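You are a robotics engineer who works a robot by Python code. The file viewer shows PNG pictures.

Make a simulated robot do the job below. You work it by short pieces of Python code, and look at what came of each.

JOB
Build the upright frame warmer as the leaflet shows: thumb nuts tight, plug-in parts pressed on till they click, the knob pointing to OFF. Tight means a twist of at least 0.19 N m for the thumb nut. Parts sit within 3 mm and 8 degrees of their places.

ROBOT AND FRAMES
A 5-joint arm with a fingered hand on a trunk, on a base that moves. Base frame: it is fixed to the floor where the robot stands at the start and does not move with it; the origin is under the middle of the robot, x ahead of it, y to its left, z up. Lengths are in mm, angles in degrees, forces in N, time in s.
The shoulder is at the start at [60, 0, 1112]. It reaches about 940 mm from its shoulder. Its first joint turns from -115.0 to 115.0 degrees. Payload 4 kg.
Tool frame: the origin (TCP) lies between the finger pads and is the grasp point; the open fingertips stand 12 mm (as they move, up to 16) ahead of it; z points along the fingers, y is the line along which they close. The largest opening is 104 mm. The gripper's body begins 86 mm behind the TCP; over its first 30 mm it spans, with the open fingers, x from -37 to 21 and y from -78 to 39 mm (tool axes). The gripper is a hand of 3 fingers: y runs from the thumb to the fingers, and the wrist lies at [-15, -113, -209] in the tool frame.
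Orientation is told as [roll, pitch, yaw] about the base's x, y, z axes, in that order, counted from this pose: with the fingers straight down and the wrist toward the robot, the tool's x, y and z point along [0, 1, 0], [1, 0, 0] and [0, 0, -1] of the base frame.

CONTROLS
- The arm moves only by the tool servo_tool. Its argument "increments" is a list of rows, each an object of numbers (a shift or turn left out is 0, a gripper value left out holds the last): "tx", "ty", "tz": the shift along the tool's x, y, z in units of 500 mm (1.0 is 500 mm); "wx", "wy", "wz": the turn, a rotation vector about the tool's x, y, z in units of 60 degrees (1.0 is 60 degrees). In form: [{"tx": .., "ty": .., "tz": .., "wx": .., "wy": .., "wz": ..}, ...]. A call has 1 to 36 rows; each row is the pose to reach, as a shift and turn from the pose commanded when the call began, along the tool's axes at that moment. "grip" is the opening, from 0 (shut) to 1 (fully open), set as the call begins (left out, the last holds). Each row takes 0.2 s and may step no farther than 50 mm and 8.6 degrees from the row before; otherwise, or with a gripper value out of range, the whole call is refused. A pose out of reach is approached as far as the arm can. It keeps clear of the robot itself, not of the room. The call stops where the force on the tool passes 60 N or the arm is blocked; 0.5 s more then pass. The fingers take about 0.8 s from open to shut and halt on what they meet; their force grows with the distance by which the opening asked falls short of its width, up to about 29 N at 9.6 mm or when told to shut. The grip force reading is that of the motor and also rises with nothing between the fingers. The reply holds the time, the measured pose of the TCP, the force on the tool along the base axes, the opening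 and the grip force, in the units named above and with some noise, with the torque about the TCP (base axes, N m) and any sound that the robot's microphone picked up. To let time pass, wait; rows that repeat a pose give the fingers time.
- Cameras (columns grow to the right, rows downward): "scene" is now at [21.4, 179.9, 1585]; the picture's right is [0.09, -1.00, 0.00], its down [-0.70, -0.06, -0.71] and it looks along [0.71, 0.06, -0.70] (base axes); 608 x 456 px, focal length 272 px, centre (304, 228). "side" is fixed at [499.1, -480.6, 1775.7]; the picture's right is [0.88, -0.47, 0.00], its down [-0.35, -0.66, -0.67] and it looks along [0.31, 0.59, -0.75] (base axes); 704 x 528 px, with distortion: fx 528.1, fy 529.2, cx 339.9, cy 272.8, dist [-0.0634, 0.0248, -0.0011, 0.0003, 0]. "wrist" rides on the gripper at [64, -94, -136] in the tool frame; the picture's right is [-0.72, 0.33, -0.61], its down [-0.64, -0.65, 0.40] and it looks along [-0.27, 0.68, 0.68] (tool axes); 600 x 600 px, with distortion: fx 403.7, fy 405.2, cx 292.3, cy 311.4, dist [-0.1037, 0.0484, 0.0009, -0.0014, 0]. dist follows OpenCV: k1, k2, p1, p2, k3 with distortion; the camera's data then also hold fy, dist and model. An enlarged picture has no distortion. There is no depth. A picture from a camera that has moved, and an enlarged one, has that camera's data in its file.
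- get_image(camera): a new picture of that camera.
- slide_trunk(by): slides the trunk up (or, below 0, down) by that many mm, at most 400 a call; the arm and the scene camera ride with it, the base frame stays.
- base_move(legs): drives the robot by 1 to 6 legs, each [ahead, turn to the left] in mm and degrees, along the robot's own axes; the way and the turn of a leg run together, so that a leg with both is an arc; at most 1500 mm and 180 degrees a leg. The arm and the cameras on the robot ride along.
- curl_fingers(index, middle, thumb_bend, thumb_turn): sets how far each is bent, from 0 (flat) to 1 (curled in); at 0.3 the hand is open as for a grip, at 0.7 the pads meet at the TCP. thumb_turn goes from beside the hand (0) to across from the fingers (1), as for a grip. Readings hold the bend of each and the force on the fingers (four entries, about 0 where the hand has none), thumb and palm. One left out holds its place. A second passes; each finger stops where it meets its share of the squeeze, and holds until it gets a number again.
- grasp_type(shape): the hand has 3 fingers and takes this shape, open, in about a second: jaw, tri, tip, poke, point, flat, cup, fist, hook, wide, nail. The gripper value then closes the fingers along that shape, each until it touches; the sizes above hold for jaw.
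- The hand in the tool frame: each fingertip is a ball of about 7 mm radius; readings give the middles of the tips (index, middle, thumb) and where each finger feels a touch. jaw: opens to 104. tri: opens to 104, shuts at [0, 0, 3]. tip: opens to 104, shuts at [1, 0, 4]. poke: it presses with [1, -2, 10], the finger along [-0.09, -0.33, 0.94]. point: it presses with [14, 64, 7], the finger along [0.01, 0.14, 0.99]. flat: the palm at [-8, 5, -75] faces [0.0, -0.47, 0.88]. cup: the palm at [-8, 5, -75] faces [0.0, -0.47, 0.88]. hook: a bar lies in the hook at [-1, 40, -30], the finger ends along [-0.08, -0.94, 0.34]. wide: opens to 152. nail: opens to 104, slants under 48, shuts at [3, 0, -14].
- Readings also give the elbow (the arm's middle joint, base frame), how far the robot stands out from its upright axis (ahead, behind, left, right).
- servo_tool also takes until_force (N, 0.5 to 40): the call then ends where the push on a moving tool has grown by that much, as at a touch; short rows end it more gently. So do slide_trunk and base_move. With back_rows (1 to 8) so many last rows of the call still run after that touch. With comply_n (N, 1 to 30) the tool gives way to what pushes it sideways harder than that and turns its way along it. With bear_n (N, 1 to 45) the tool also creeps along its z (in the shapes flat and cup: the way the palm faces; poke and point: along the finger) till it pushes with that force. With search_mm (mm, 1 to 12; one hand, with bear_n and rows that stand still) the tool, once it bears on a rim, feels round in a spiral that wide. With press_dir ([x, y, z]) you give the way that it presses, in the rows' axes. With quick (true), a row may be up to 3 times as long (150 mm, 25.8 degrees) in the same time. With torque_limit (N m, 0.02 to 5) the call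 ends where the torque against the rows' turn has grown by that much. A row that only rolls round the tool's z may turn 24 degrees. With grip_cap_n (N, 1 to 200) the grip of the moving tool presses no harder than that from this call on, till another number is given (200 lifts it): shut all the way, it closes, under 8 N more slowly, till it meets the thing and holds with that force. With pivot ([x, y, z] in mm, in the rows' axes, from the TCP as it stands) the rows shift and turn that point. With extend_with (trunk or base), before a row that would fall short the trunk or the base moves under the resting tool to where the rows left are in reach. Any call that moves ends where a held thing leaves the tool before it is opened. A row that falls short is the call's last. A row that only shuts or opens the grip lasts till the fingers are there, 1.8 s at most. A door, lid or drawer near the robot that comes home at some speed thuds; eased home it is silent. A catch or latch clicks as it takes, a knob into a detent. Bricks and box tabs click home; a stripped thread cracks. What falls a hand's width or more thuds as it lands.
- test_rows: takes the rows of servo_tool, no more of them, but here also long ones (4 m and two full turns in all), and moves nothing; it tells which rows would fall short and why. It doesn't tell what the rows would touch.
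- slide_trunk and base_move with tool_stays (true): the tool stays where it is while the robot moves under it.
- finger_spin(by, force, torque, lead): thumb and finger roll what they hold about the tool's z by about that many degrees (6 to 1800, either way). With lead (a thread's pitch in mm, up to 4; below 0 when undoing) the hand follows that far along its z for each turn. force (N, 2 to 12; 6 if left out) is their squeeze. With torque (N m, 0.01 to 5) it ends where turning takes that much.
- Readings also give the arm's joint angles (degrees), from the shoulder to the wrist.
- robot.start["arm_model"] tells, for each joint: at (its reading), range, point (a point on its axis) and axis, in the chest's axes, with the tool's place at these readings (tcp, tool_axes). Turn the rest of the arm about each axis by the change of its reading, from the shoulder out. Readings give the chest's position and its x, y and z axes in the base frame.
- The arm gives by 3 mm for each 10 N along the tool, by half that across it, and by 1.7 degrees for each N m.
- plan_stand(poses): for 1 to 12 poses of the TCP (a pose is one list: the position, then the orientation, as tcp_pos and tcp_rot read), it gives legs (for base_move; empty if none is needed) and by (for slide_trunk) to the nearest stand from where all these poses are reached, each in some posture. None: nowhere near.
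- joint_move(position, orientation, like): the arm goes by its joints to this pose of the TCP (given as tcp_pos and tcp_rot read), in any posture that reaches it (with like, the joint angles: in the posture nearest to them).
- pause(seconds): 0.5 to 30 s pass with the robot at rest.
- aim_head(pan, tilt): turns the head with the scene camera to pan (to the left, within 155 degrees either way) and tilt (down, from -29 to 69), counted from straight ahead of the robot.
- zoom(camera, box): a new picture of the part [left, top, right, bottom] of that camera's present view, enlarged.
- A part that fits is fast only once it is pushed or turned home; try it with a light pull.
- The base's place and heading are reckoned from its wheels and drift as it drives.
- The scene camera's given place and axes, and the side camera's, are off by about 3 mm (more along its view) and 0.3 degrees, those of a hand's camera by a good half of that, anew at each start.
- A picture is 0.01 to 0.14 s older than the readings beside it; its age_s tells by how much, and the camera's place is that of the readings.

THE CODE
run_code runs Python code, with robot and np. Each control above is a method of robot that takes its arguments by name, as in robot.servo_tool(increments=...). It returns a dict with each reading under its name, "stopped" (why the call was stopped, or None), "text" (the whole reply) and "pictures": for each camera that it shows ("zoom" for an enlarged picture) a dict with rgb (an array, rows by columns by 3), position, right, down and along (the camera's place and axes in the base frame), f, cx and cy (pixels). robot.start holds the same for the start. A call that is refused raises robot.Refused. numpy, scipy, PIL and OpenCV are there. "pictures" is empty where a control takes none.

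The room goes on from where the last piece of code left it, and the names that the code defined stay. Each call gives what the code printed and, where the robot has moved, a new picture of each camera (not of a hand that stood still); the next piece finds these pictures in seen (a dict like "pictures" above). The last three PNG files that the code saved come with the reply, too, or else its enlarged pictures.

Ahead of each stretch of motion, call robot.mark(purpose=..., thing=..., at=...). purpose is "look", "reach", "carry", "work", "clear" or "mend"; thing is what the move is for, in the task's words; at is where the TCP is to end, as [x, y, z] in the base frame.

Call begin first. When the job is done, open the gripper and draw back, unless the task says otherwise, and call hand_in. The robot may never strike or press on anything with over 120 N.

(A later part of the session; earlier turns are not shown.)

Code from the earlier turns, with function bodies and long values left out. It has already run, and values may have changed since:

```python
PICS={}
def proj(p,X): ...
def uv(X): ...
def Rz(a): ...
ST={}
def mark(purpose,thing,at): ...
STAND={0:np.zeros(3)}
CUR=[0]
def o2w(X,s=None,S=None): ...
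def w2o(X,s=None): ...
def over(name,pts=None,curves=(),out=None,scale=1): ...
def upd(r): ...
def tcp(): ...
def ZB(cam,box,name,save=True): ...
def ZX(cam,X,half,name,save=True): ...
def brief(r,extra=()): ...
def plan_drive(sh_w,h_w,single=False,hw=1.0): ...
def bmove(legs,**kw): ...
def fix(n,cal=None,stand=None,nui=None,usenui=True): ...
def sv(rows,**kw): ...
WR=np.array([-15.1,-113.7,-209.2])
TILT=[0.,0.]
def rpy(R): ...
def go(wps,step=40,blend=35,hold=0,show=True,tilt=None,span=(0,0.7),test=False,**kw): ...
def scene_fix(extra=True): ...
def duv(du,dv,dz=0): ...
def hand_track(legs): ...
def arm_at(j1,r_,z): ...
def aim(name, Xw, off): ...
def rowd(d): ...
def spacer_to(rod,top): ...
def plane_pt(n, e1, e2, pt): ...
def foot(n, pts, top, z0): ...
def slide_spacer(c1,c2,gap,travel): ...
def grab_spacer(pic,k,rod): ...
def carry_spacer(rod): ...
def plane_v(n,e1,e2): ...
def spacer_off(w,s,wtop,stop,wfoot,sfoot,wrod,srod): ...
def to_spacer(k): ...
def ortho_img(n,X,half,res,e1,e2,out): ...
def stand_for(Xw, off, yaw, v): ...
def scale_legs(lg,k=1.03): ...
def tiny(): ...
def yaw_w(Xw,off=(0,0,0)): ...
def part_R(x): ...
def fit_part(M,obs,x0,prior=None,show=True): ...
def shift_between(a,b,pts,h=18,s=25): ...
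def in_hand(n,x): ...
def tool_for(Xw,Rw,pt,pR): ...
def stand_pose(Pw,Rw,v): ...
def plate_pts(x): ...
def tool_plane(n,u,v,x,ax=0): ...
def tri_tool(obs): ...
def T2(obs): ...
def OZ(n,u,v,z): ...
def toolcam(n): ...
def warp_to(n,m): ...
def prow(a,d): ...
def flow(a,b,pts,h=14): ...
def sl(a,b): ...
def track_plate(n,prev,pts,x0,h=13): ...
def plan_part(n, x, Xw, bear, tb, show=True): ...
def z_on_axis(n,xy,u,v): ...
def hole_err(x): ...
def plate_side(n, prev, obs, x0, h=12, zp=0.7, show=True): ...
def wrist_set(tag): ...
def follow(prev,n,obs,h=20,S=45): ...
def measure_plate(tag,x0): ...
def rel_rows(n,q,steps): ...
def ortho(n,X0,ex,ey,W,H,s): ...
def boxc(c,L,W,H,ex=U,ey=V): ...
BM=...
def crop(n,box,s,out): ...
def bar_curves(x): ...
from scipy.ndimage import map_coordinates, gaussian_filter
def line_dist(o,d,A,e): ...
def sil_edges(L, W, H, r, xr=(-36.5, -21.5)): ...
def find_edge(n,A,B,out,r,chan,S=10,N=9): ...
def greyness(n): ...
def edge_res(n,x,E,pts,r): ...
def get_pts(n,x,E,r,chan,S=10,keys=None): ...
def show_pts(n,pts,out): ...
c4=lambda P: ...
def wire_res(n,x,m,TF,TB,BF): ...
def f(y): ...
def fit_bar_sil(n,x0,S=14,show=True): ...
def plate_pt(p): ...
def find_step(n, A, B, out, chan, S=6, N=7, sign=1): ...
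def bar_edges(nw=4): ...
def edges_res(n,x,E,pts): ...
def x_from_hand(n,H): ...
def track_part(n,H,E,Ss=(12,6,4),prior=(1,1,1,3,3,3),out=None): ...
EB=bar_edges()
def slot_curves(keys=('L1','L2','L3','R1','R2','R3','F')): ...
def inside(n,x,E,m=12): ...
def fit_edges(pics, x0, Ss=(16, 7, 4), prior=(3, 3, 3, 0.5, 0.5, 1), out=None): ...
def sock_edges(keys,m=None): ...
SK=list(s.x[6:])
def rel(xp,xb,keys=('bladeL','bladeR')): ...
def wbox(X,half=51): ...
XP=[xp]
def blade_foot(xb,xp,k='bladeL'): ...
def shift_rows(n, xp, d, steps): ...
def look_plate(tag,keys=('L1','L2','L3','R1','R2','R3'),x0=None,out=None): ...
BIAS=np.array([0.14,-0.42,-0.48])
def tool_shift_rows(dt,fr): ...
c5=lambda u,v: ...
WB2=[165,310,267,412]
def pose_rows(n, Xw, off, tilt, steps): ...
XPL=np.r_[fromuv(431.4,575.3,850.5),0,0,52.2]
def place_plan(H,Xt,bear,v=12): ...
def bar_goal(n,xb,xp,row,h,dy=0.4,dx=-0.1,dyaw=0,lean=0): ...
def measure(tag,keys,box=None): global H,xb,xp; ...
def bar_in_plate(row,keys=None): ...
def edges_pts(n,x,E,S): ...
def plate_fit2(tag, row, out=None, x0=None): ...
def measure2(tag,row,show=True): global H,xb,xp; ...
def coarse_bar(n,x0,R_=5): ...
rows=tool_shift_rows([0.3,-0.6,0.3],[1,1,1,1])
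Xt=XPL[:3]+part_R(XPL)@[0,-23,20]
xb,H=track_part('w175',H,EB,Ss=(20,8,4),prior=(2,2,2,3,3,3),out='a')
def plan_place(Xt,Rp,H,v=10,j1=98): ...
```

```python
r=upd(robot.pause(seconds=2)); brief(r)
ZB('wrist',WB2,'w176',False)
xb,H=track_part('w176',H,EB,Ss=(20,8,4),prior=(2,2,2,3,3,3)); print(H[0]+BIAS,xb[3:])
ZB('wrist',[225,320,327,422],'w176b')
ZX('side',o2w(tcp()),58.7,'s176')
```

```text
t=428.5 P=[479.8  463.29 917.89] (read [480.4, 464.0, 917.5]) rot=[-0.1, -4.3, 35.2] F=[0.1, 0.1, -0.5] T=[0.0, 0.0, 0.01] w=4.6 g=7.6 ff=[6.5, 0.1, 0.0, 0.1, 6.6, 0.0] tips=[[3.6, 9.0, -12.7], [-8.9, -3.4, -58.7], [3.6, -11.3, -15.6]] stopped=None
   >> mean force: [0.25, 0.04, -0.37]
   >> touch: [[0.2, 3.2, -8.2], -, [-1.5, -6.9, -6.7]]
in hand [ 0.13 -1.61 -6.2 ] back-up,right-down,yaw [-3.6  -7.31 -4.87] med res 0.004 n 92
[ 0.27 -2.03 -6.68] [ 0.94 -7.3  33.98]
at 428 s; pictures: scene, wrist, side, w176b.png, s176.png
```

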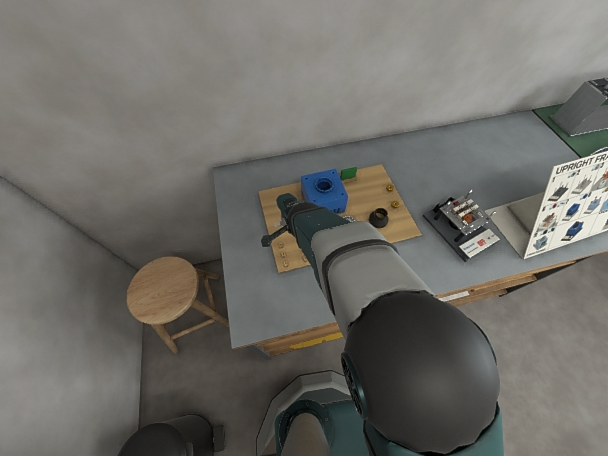

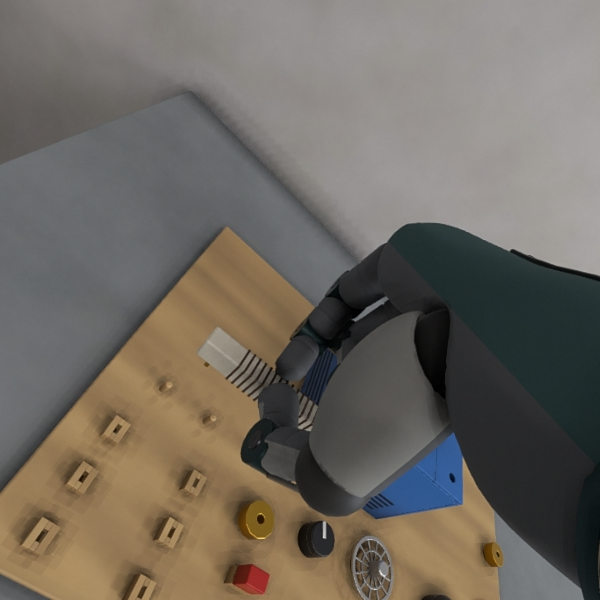

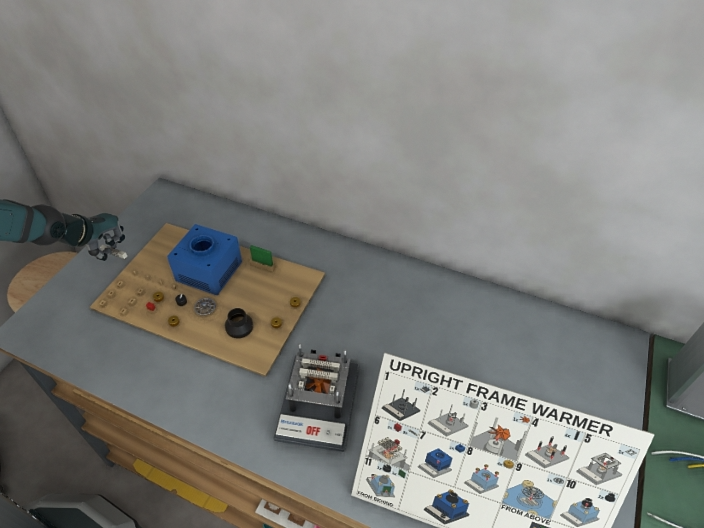

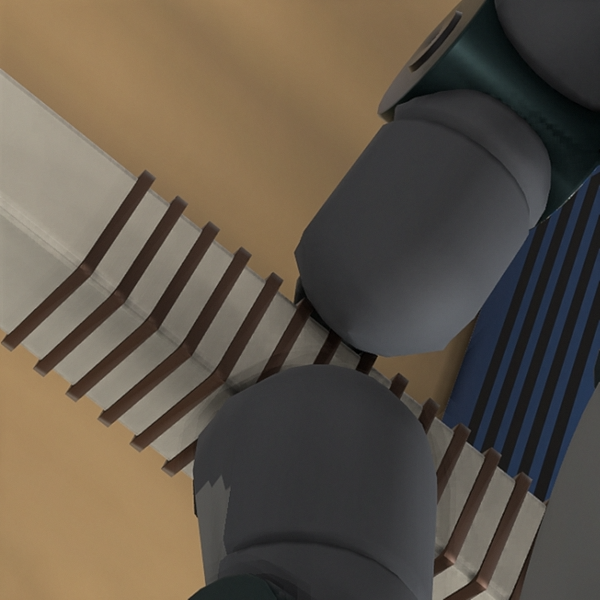

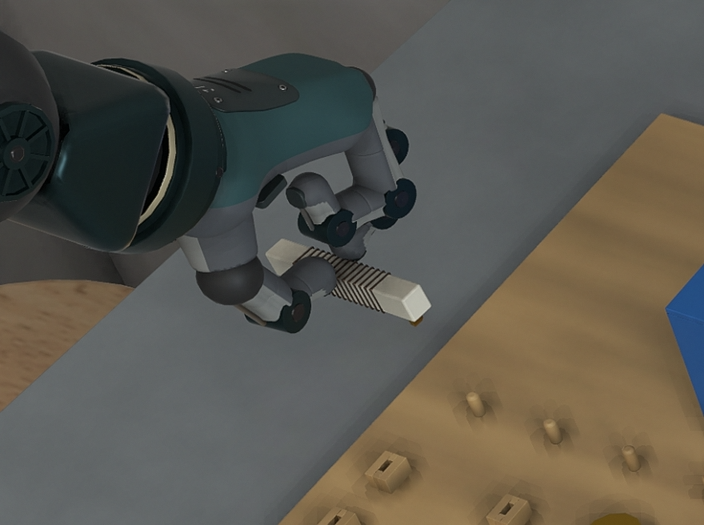

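```python
Pw,lg=plan_place(Xt,part_R(np.r_[0,0,0,0.5,-2.7,52.1]),H,v=2,j1=-ST['joint angles'][0])
bmove(lg); scene_fix()
ZB('wrist',WB2,'w177',False)
xb,H=track_part('w177',H,EB,Ss=(20,8,4),prior=(2,2,2,3,3,3),out='a'); print(H[0]+BIAS,xb[3:])
XP[0]=XPL.copy(); xp=look_plate('w177',('L3','R3'),out='o'); rel(xp,xb)
```

```text
tcp uv [435.79 554.78 864.45] rpy [ 4.43 -4.17 56.93] shoulder [697.87   2.     0.  ] azimuth 62.278498069217314 reach 611.7579124640292
legs [[402.7, -1.76], [402.7, 25.05]] end heading -39.5 centre uv [640.18 -14.22] max v 23.2
[[-12. 643.]
 [ 93. 628.]
 [197. 613.]
 [301. 596.]
 [332. 588.]
 [363. 583.]
 [395. 582.]
 [427. 584.]]
t=433.1 P=[720.66 -14.08 918.08] (read [721.1, -13.2, 919.1]) rot=[-0.2, -4.2, 58.6] F=[0.5, 0.6, 0.1] T=[0.0, 0.01, -0.01] w=4.6 g=7.9 ff=[6.6, 0.0, 0.1, 0.0, 6.5, 0.0] tips=[[3.6, 9.0, -12.7], [-8.9, -3.4, -58.7], [3.6, -11.3, -15.6]] stopped=None joint angles=[-97.9, 39.2, 0.0, 97.5, 0.0, 2.1, -0.1] robot x, y, heading=[353.6, -530.7, -39.4]
   >> touch: [[-0.6, 3.0, -8.0], -, [-0.7, -6.6, -6.4]]
   shoulder uv [ 684.44    0.9  1111.34] heading -39.355119937736916
stand [-13.35  39.58   4.12] n 18 res {'nut1': 0.3, 'nut2': 0.0, 'knob': 0.6, 'hFL': 0.2, 'hFR': 0.1, 'grille': 0.6, 'fuse': 0.6, 'nut4': 0.3, 'hBL': 0.5, 'bFR': 0.8, 'bBL': 1.4, 'fholder': 0.7, 'Brez': 1.7, 'OFF': 1.8}
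   shoulder uv [ 698.92    5.81 1111.34] heading -35.23
in hand [ 0.11 -1.54 -6.09] back-up,right-down,yaw [-3.45 -7.46 -4.92] med res 0.004 n 92
[ 0.25 -1.96 -6.57] [ 1.08 -7.46 57.54]
fit uv [431.7  575.78 849.85] [-0.2  -0.15 51.94] med res 0.007 n 90
in plate frame: back-up,right-down,yaw [ 1.64 -7.26  5.57] {'bladeL': [-32.69, 6.52, 52.82], 'bladeR': [28.52, 12.41, 60.73]}
at 433 s; pictures: scene, wrist, side, a.png, ow177L3.png, ow177R3.png
```

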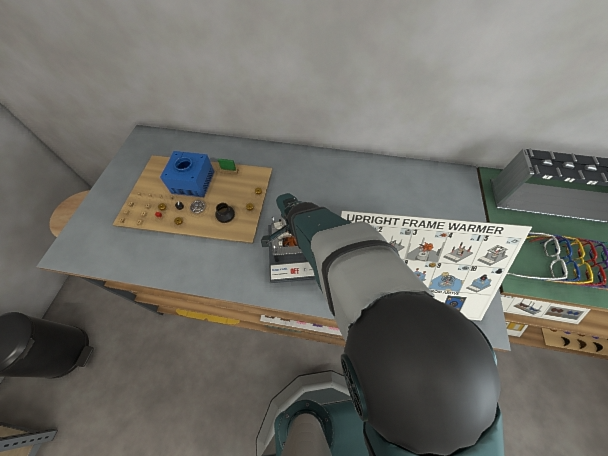

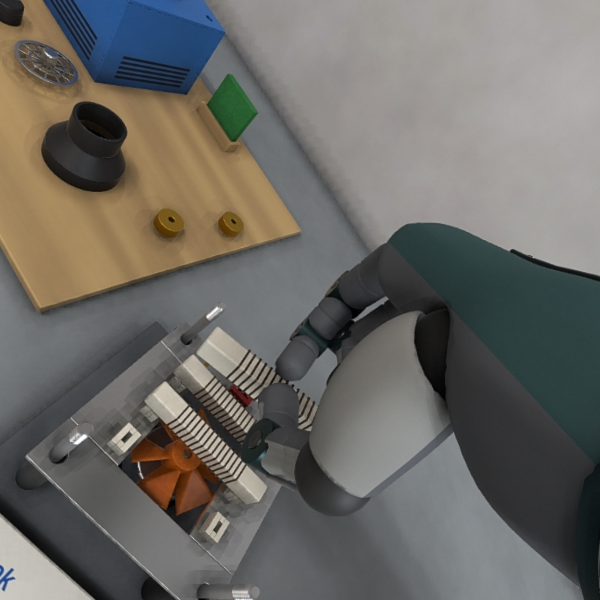

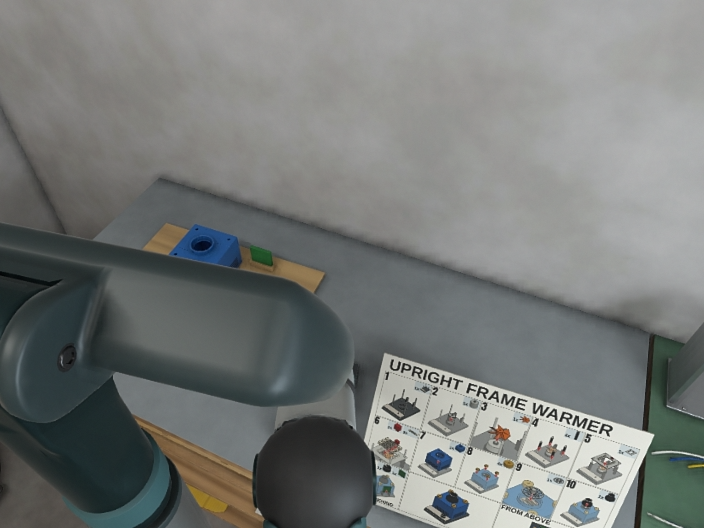

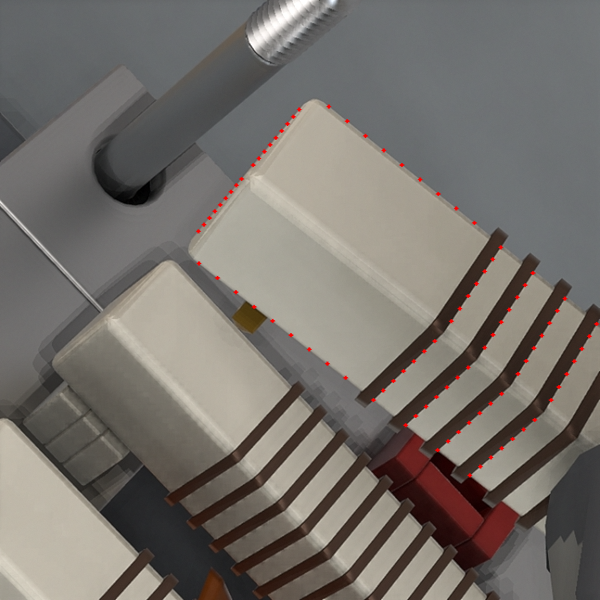

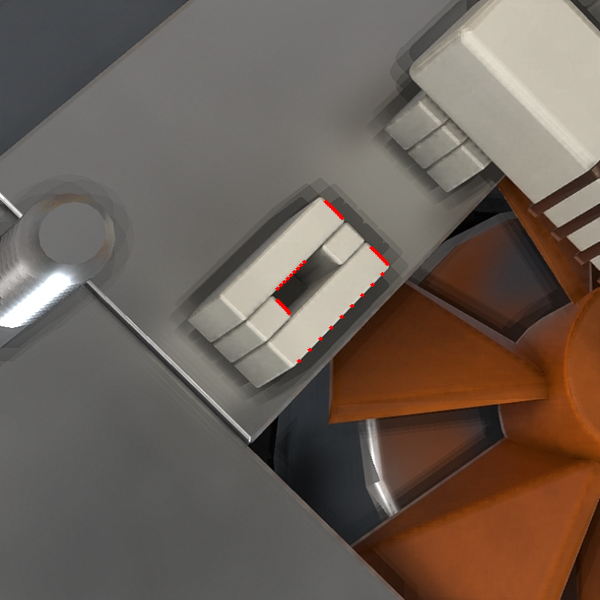

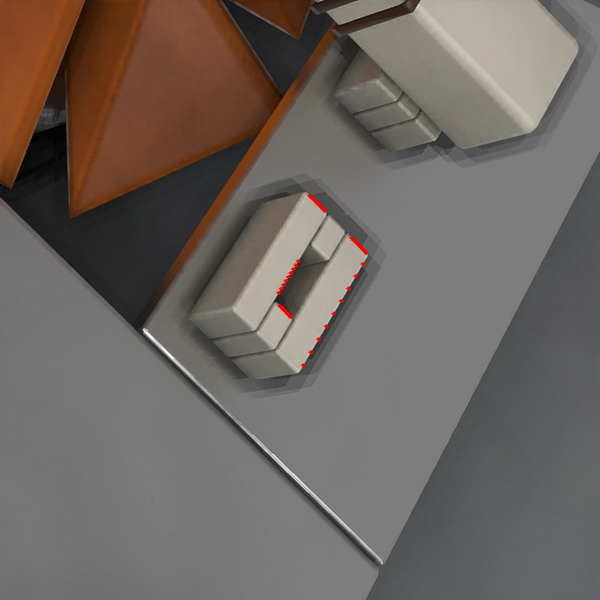

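```python
q=bar_goal('w177',xb,xp,3,4.5,dy=0.3,dyaw=-0.05,lean=0.5)
dz=q[2]-PICS['w177']['tcp'][2]
rows=rel_rows('w177',q,[(a,dz*(b-a)) for a,b in ((.25,.1),(.6,.28),(.88,.5),(1,.75),(1,.92),(1,1),(1,1),(1,1))])
print(robot.test_rows(increments=rows)['text'])
sv(rows,until_force=4); TILT[:]=q[3:]
def coarse_edges(pics,x0,R_=4):
    # shift x0 in its own plane to where the wire edges (dark to light) and outlines fit best
    R=part_R(x0); g=np.array([(dx,dy,0) for dx in np.arange(-R_,R_+.1,.2) for dy in np.arange(-R_,R_+.1,.2)]); sc=np.zeros(len(g))
    for n,E in pics.items():
        q=fix(n); im=gaussian_filter(PICS[n]['rgb'].astype(float).mean(2),1.5)
        for k,(A,B,o_,r) in E.items():
            A,B,o_=map(lambda a:np.array(a,float),(A,B,o_))
            for t in (.1,.5,.9):
                X=A+(B-A)*t; nn=np.cross(x0[:3]+R@X-q['position'],R@(B-A)); nn/=np.linalg.norm(nn); nn*=np.sign(nn@(R@o_))
                pa=proj(q,x0[:3]+(X+g)@R.T+nn*(r-.3)); pb=proj(q,x0[:3]+(X+g)@R.T+nn*(r+.3))
                d=map_coordinates(im,[pa[:,1],pa[:,0]],order=1,mode='nearest')-map_coordinates(im,[pb[:,1],pb[:,0]],order=1,mode='nearest')
                sc+=np.clip(d*(1 if r>0 else -1),-20,40)
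    x=x0.copy(); x[:3]+=R@g[sc.argmax()]; return x
def plate_fit3(tag,out=None):
    x0=XP[0]; R=part_R(x0); pics={}
    for row in (1,2):
        n=f'{tag}nb{row}'; ZB('wrist',wbox(x0[:3]+R@[-24,(2-row)*SK[0],15]),n,False); pics[n]=bar_in_plate(row,['TB','LB','LBo','T0','T1','T2','T3','F0','F1','F2','F3'] if row==1 else ['TB','LB','LBo','T0','T1','T2','T3'])
    x=fit_edges(pics,coarse_edges(pics,x0,2.6),Ss=(7,5,4),prior=(3,3,3,.3,.3,1),out=out); XP[0]=x; return x
def measure3(tag,out=None,show=True):
    global xb,H,xp
    ZB('wrist',WB2,tag,False); xb,H=track_part(tag,H,EB,Ss=(16,7,4),prior=(2,2,2,3,3,3))
    xp=plate_fit3(tag,out); rel(xp,xb)
    if show: over(tag,curves=blade_foot(xb,xp)+[np.array([xp[:3]+part_R(xp)@[-31+a*1.3,-23+b*2.7,8] for a,b in ((-1,-1),(1,-1),(1,1),(-1,1),(-1,-1))])],out='a',scale=2)
measure3('w178',out='o')
```

```text
tcp [702.2 -40.4 874.1] shift [-18.5 -26.3 -44. ] roll,pitch [ 4.7  -3.84] part right-down -2.59
every row is in reach
fingertips at the last pose, as now bent (base frame): [[707.0, -33.0, 889.0], [710.0, -55.0, 933.0], [694.0, -50.0, 889.0]]
t=436.6 P=[702.35 -40.65 874.42] (read [702.9, -39.5, 874.7]) rot=[4.7, -3.9, 52.7] F=[0.4, 0.0, 0.5] T=[0.03, 0.0, -0.02] w=4.6 g=7.9 ff=[6.5, 0.0, 0.0, 0.0, 6.5, 0.0] tips=[[3.6, 9.0, -12.7], [-8.9, -3.4, -58.7], [3.6, -11.3, -15.6]] stopped=None
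   >> mean force: [0.04, -0.01, -0.29]
   >> touch: [[-0.3, 2.8, -8.4], -, [-0.6, -6.3, -6.8]]
in hand [ 0.35 -1.86 -6.43] back-up,right-down,yaw [-2.71 -8.73 -4.88] med res 0.012 n 92
fit uv [430.96 575.45 850.14] [ 0.41 -0.01 52.08] med res 0.013 n 138
in plate frame: back-up,right-down,yaw [ 0.8  -4.01 -0.13] {'bladeL': [-29.05, -22.48, 11.02], 'bladeR': [32.8, -22.65, 15.35]}
at 437 s; pictures: scene, wrist, side, ow178nb1.png, ow178nb2.png, a.png
```

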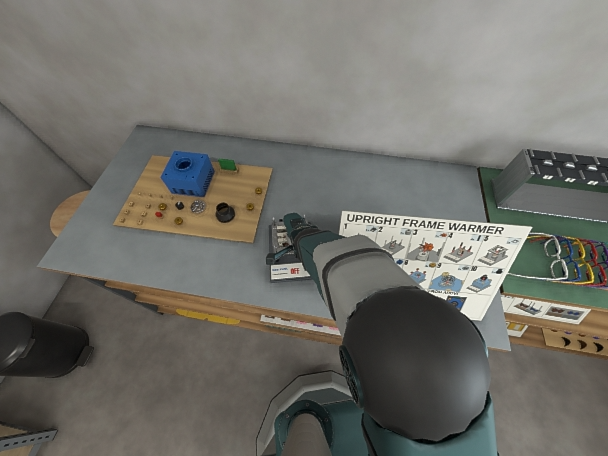

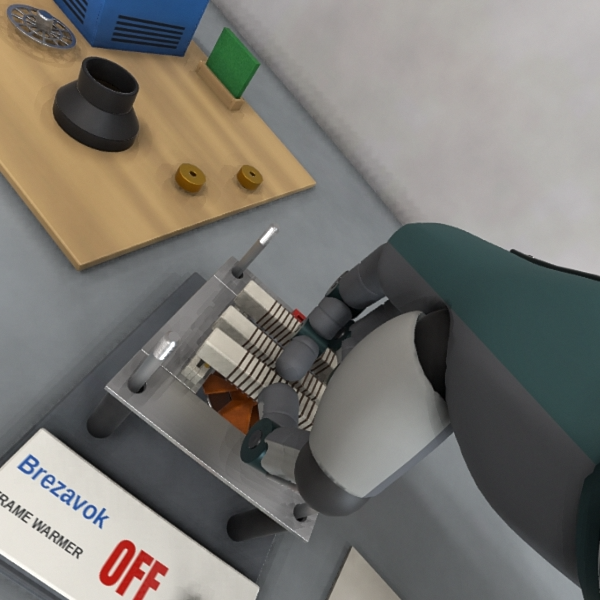

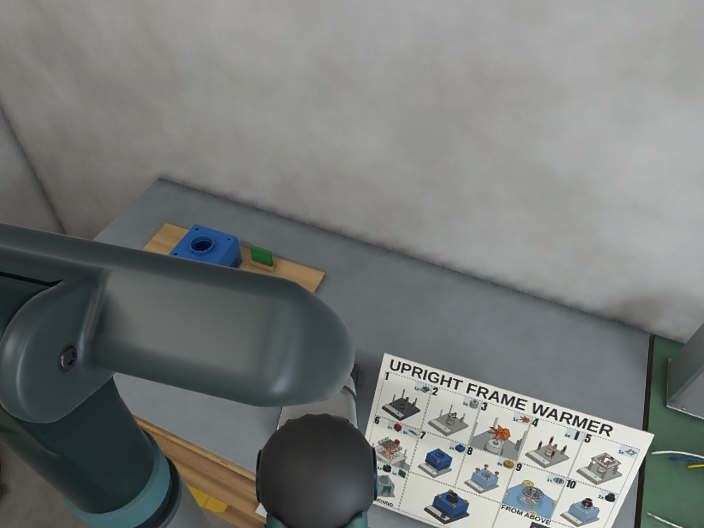

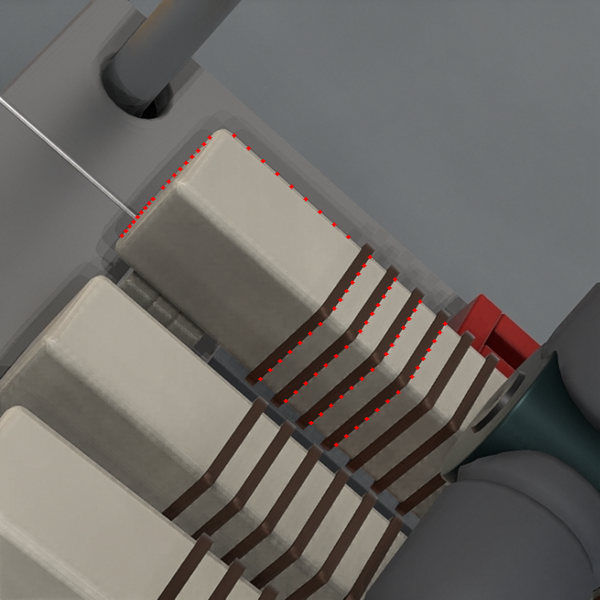

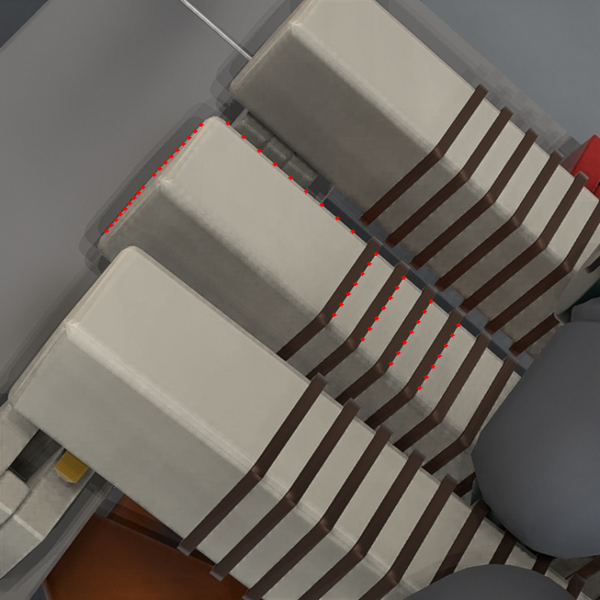

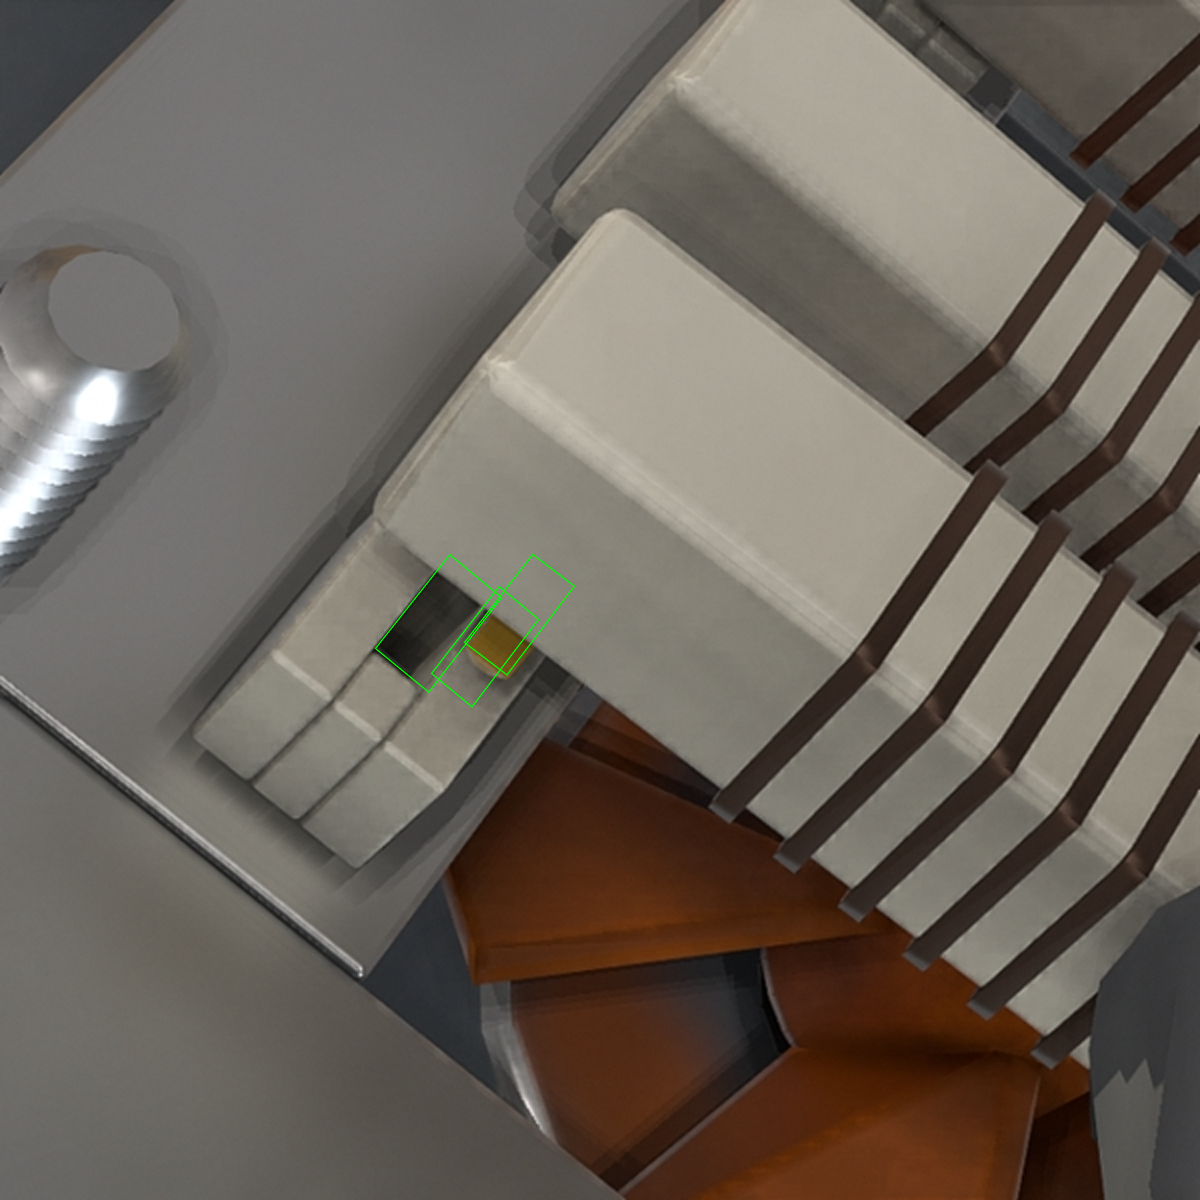

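```python
sv(shift_rows('w178',xp,[-2.1,-0.1,-1.8],[(.6,.5),(1,1),(1,1),(1,1)]),until_force=3)
measure3('w179')
```

```text
t=437.6 P=[701.53 -38.93 873.08] (read [702.3, -39.5, 872.3]) rot=[4.7, -3.9, 52.8] F=[-0.2, 0.7, 0.1] T=[-0.06, 0.0, -0.02] w=4.6 g=7.7 ff=[6.5, 0.1, 0.0, 0.0, 6.5, 0.0] tips=[[3.6, 9.0, -12.7], [-8.9, -3.4, -58.7], [3.6, -11.3, -15.6]] stopped=None
   >> mean force: [0.18, -0.35, 0.02]
   >> touch: [[-1.1, 2.7, -7.6], -, [-1.1, -7.9, -7.6]]
in hand [ 0.35 -1.86 -6.42] back-up,right-down,yaw [-2.75 -8.7  -4.87] med res 0.01 n 92
fit uv [430.75 576.16 850.4 ] [ 0.42  0.08 52.17] med res 0.011 n 138
in plate frame: back-up,right-down,yaw [ 0.75 -3.92 -0.05] {'bladeL': [-30.86, -22.56, 9.46], 'bladeR': [31.0, -22.65, 13.7]}
at 438 s; pictures: scene, wrist, side, a.png
```

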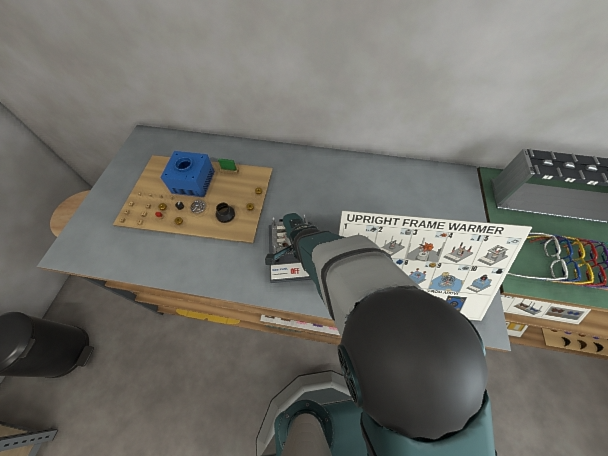

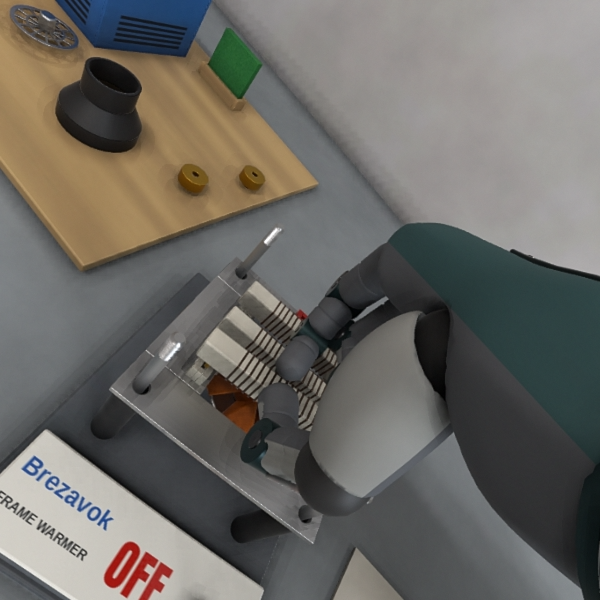

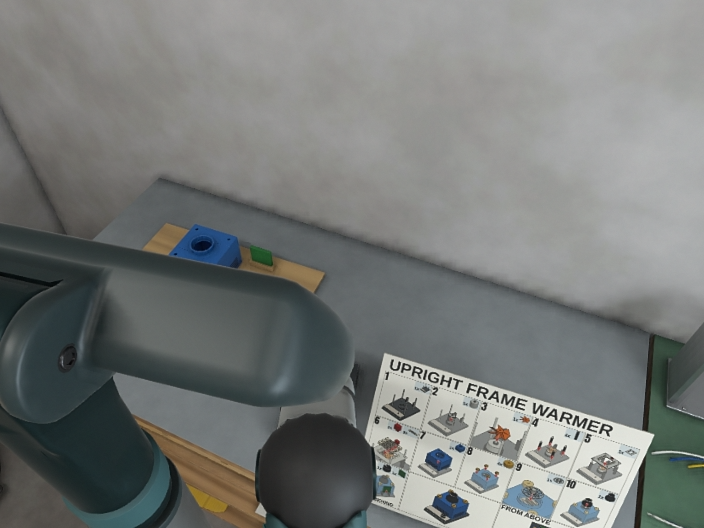

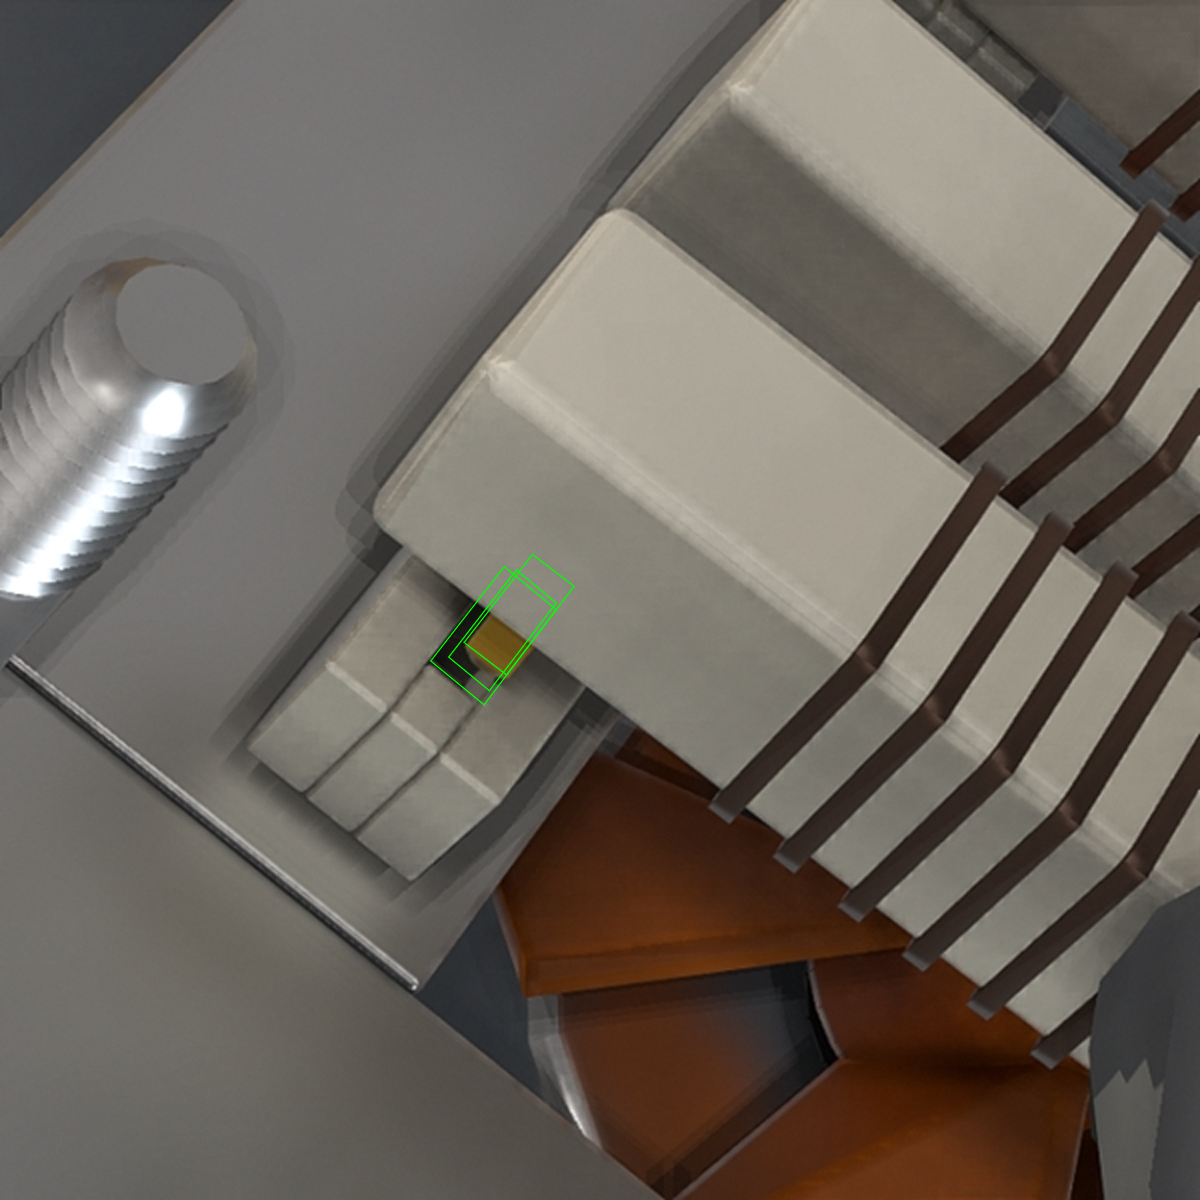

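```python
mark('work','heater bar',tcp()-[0,0,10])
def plate_rows(xp,ds):
    Rm=Rz(STAND[CUR[0]][2]).T@part_R(np.r_[0,0,0,0,0,xp[5]]); return [rowd(Rm@np.array(d,float)) for d in ds]
sv(plate_rows(xp,[(-.15,-.05,-.7),(-.15,-.05,-1.6),(-.15,-.05,-2.6),(-.1,-.05,-3.8),(0,0,-5),(.2,0,-6.2),(.4,0,-7.5),(.4,0,-7.5)]),until_force=2)
measure3('w180')
```

```text
t=439.5 P=[701.38 -39.34 868.92] (read [701.4, -39.7, 868.8]) rot=[4.7, -3.9, 52.8] F=[-1.9, 0.6, 0.4] T=[-0.02, -0.07, -0.02] w=4.5 g=8.1 ff=[7.4, 0.0, 0.0, 0.0, 7.9, 0.0] tips=[[4.5, 8.4, -13.7], [-8.9, -3.4, -58.7], [3.6, -11.3, -15.6]] stopped=stopped in row 7: the force on the tool changed by as much as was asked; the commanded pose now lies on the row's line, as far along as the tool got
   >> touch: [[-0.6, 3.0, -7.7], -, [-1.0, -7.1, -7.4]]
   >> stopped in row 7: the force on the tool changed by as much as was asked; the commanded pose now lies on the row's line, as far along as the tool got
in hand [ 0.06 -2.24 -6.33] back-up,right-down,yaw [ 2.3  -9.33 -2.2 ] med res 0.003 n 92
fit uv [431.64 576.14 850.9 ] [ 0.45 -0.02 52.15] med res 0.012 n 137
in plate frame: back-up,right-down,yaw [ 5.86 -4.44  2.34] {'bladeL': [-31.04, -22.69, 4.45], 'bladeR': [30.72, -20.42, 9.36]}
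at 439 s; pictures: scene, wrist, side, a.png
```

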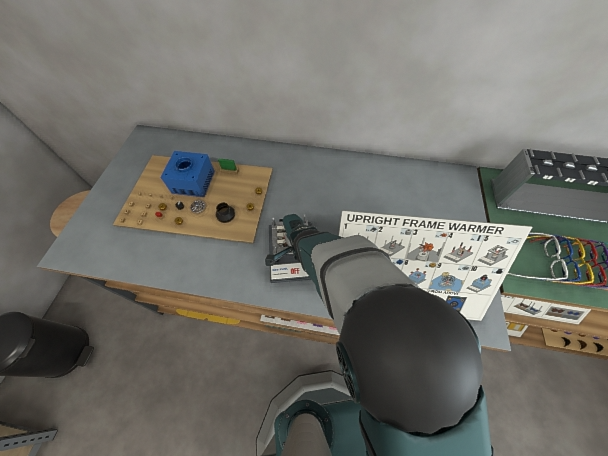

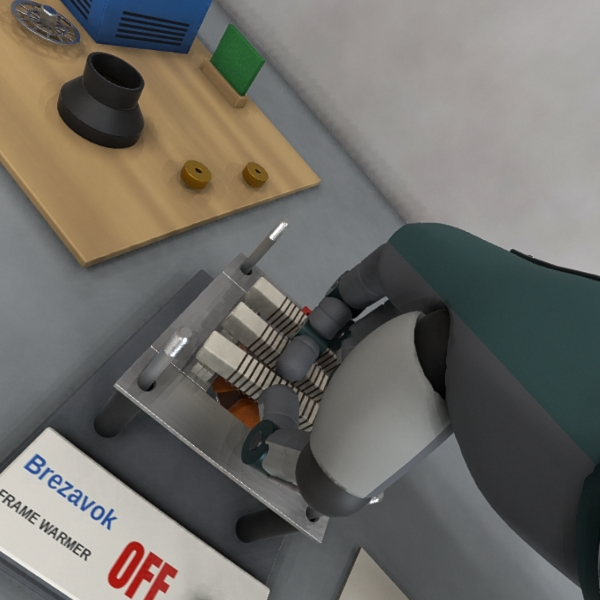

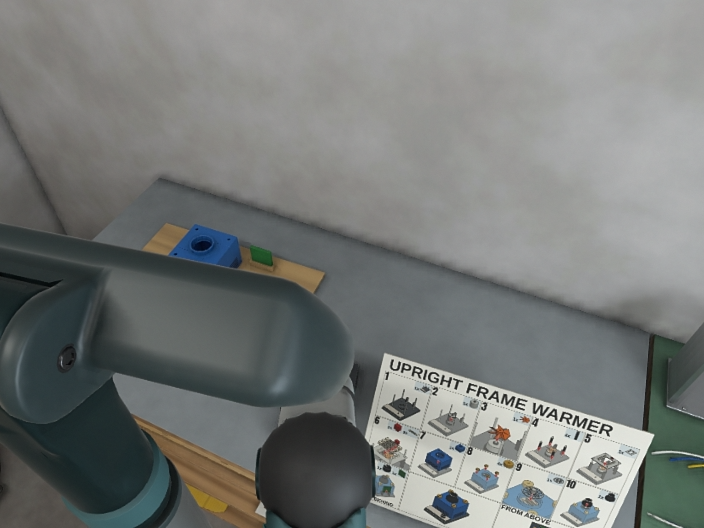

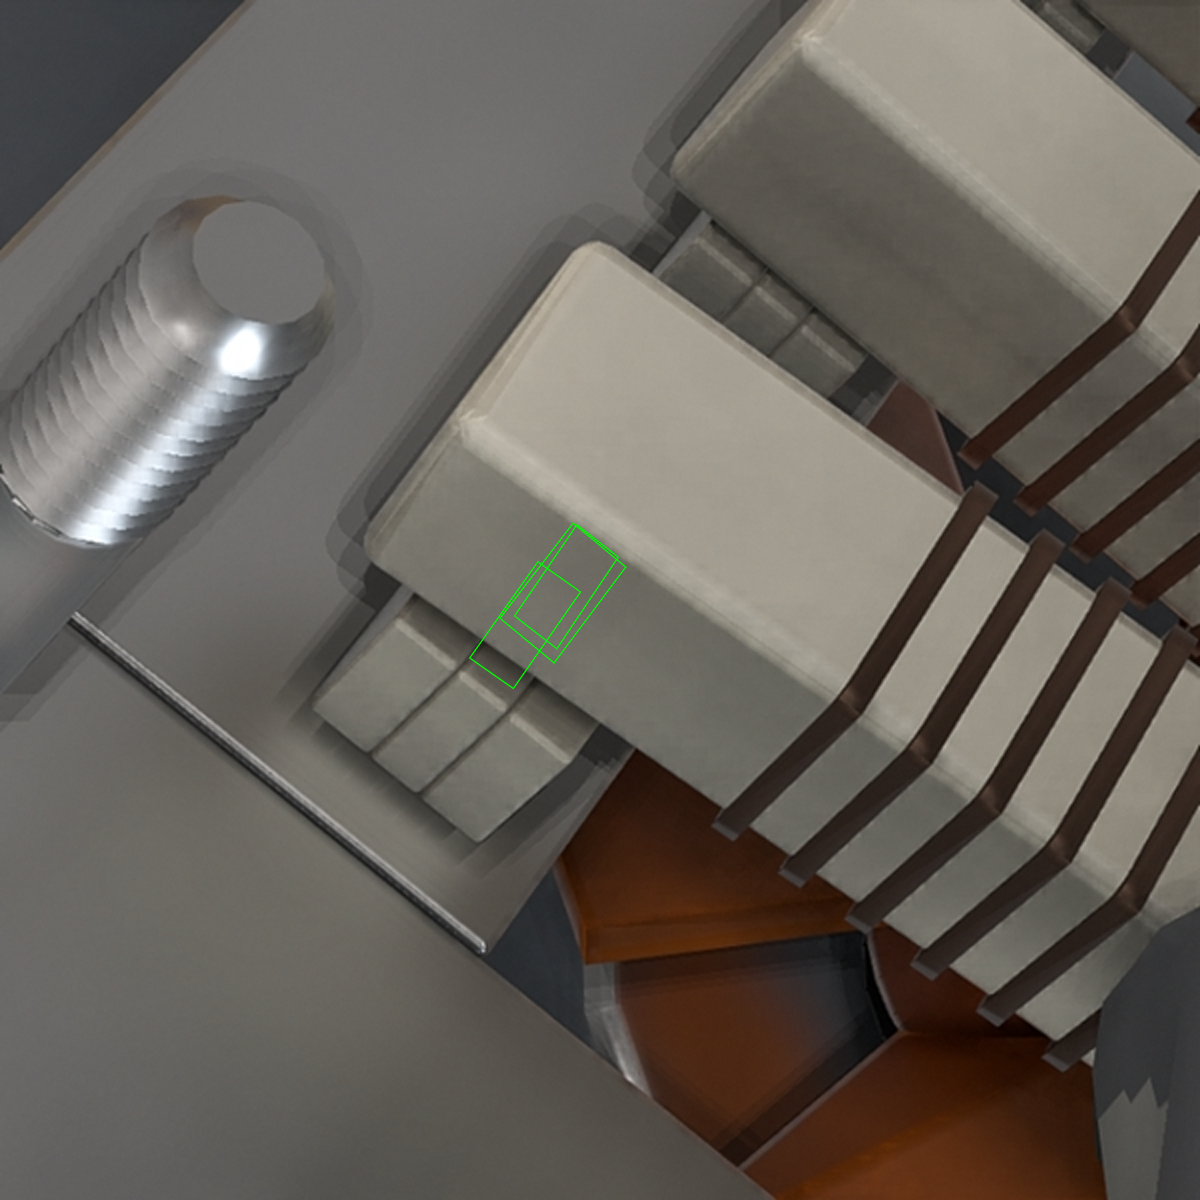

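```python
r=upd(robot.pause(seconds=1.5)); brief(r)
measure3('w181',show=False); ZB('wrist',[225,320,327,422],'w181b')
```

```text
t=441.0 P=[701.4  -39.34 868.94] (read [701.5, -39.7, 868.8]) rot=[4.7, -3.9, 52.8] F=[-2.8, 0.9, 0.3] T=[0.0, -0.01, -0.04] w=4.5 g=8.1 ff=[7.5, 0.0, 0.0, 0.0, 7.9, 0.0] tips=[[4.5, 8.4, -13.7], [-8.9, -3.4, -58.7], [3.6, -11.3, -15.6]] stopped=None
   >> mean force: [-1.53, 0.76, 0.76]
   >> touch: [[-0.2, 3.2, -8.2], -, [-1.1, -6.6, -7.5]]
in hand [ 0.08 -2.24 -6.32] back-up,right-down,yaw [ 2.33 -9.3  -2.21] med res 0.003 n 92
fit uv [431.62 576.15 850.9 ] [ 0.48 -0.07 52.07] med res 0.011 n 137
in plate frame: back-up,right-down,yaw [ 5.87 -4.36  2.4 ] {'bladeL': [-31.0, -22.71, 4.5], 'bladeR': [30.77, -20.36, 9.34]}
at 441 s; pictures: scene, wrist, side, w181b.png
```

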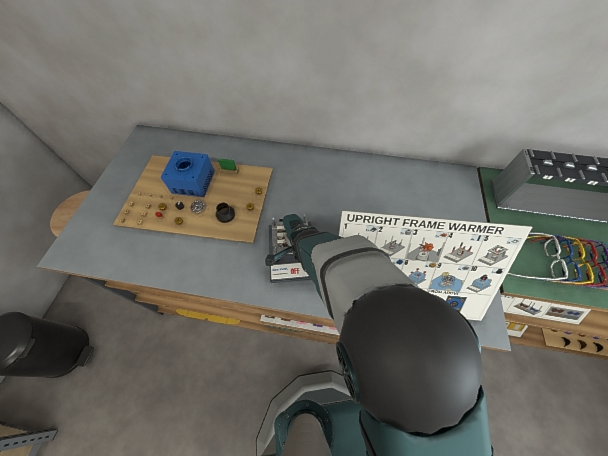

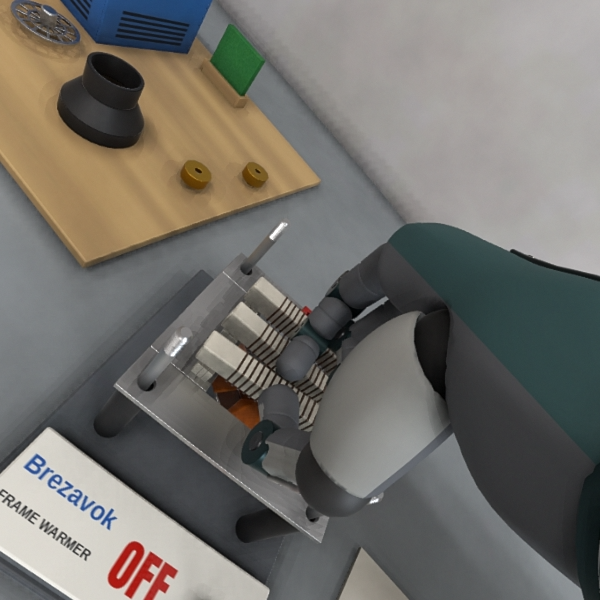

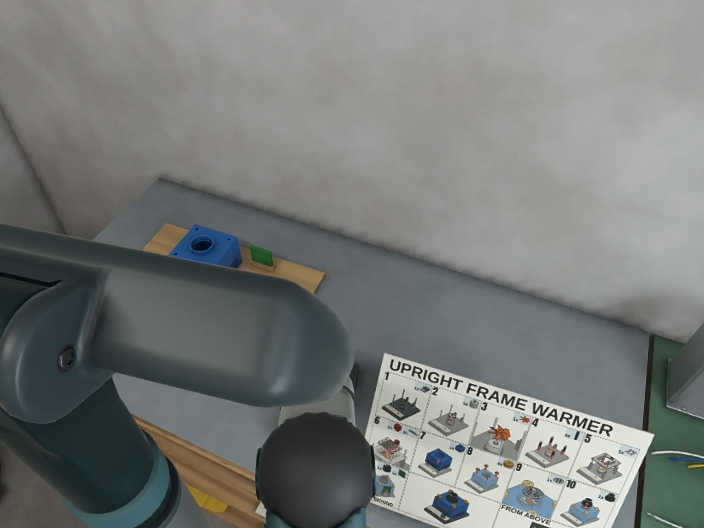

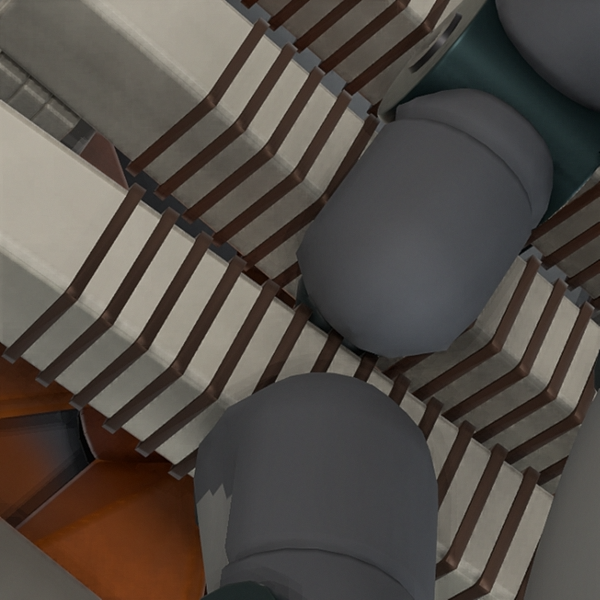

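```python
def plan_pt(n,x,ptl,Xw,bear,tb):
    # like plan_part, but it is the part's point ptl that is brought to Xw
    x2=np.array(x,float).copy(); x2[:3]=x[:3]+part_R(x)@np.array(ptl,float); return plan_part(n,x2,Xw,bear,tb)
Xw=xp[:3]+part_R(xp)@[-31.25,-22.68,5.7]
q=plan_pt('w181',xb,BM['bladeL'],Xw,xp[5],xp[3]+1.2)
dz=q[2]-PICS['w181']['tcp'][2]
rows=rel_rows('w181',q,[(.25,.5),(.5,.6),(.75,.4),(1,0),(1,0),(1,0)])
sv(rows); TILT[:]=q[3:]
measure3('w182')
```

```text
tcp [701.4 -39.6 869.4] shift [-0.  -0.2  0.4] roll,pitch [6.07 0.59] part right-down -3.21
t=442.4 P=[701.18 -40.57 869.39] (read [702.0, -39.3, 869.3]) rot=[6.5, 0.7, 49.6] F=[-0.7, 1.7, 0.4] T=[0.01, -0.04, -0.03] w=4.2 g=8.4 ff=[6.9, 0.1, 0.1, 0.1, 6.4, 0.0] tips=[[4.5, 8.4, -13.7], [-8.9, -3.4, -58.7], [3.6, -11.3, -15.6]] stopped=None
   >> mean force: [-1.33, 2.32, 0.21]
   >> touch: [[-0.3, 2.7, -7.3], -, [-0.9, -7.1, -7.1]]
in hand [ 0.18 -2.29 -6.07] back-up,right-down,yaw [ 3.1  -9.55 -0.44] med res 0.004 n 92
fit uv [432.05 575.18 850.53] [ 0.42 -0.06 51.93] med res 0.01 n 138
in plate frame: back-up,right-down,yaw [ 2.   -3.2   1.16] {'bladeL': [-30.97, -22.97, 5.81], 'bladeR': [30.92, -21.77, 9.29]}
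at 442 s; pictures: scene, wrist, side, a.png
```

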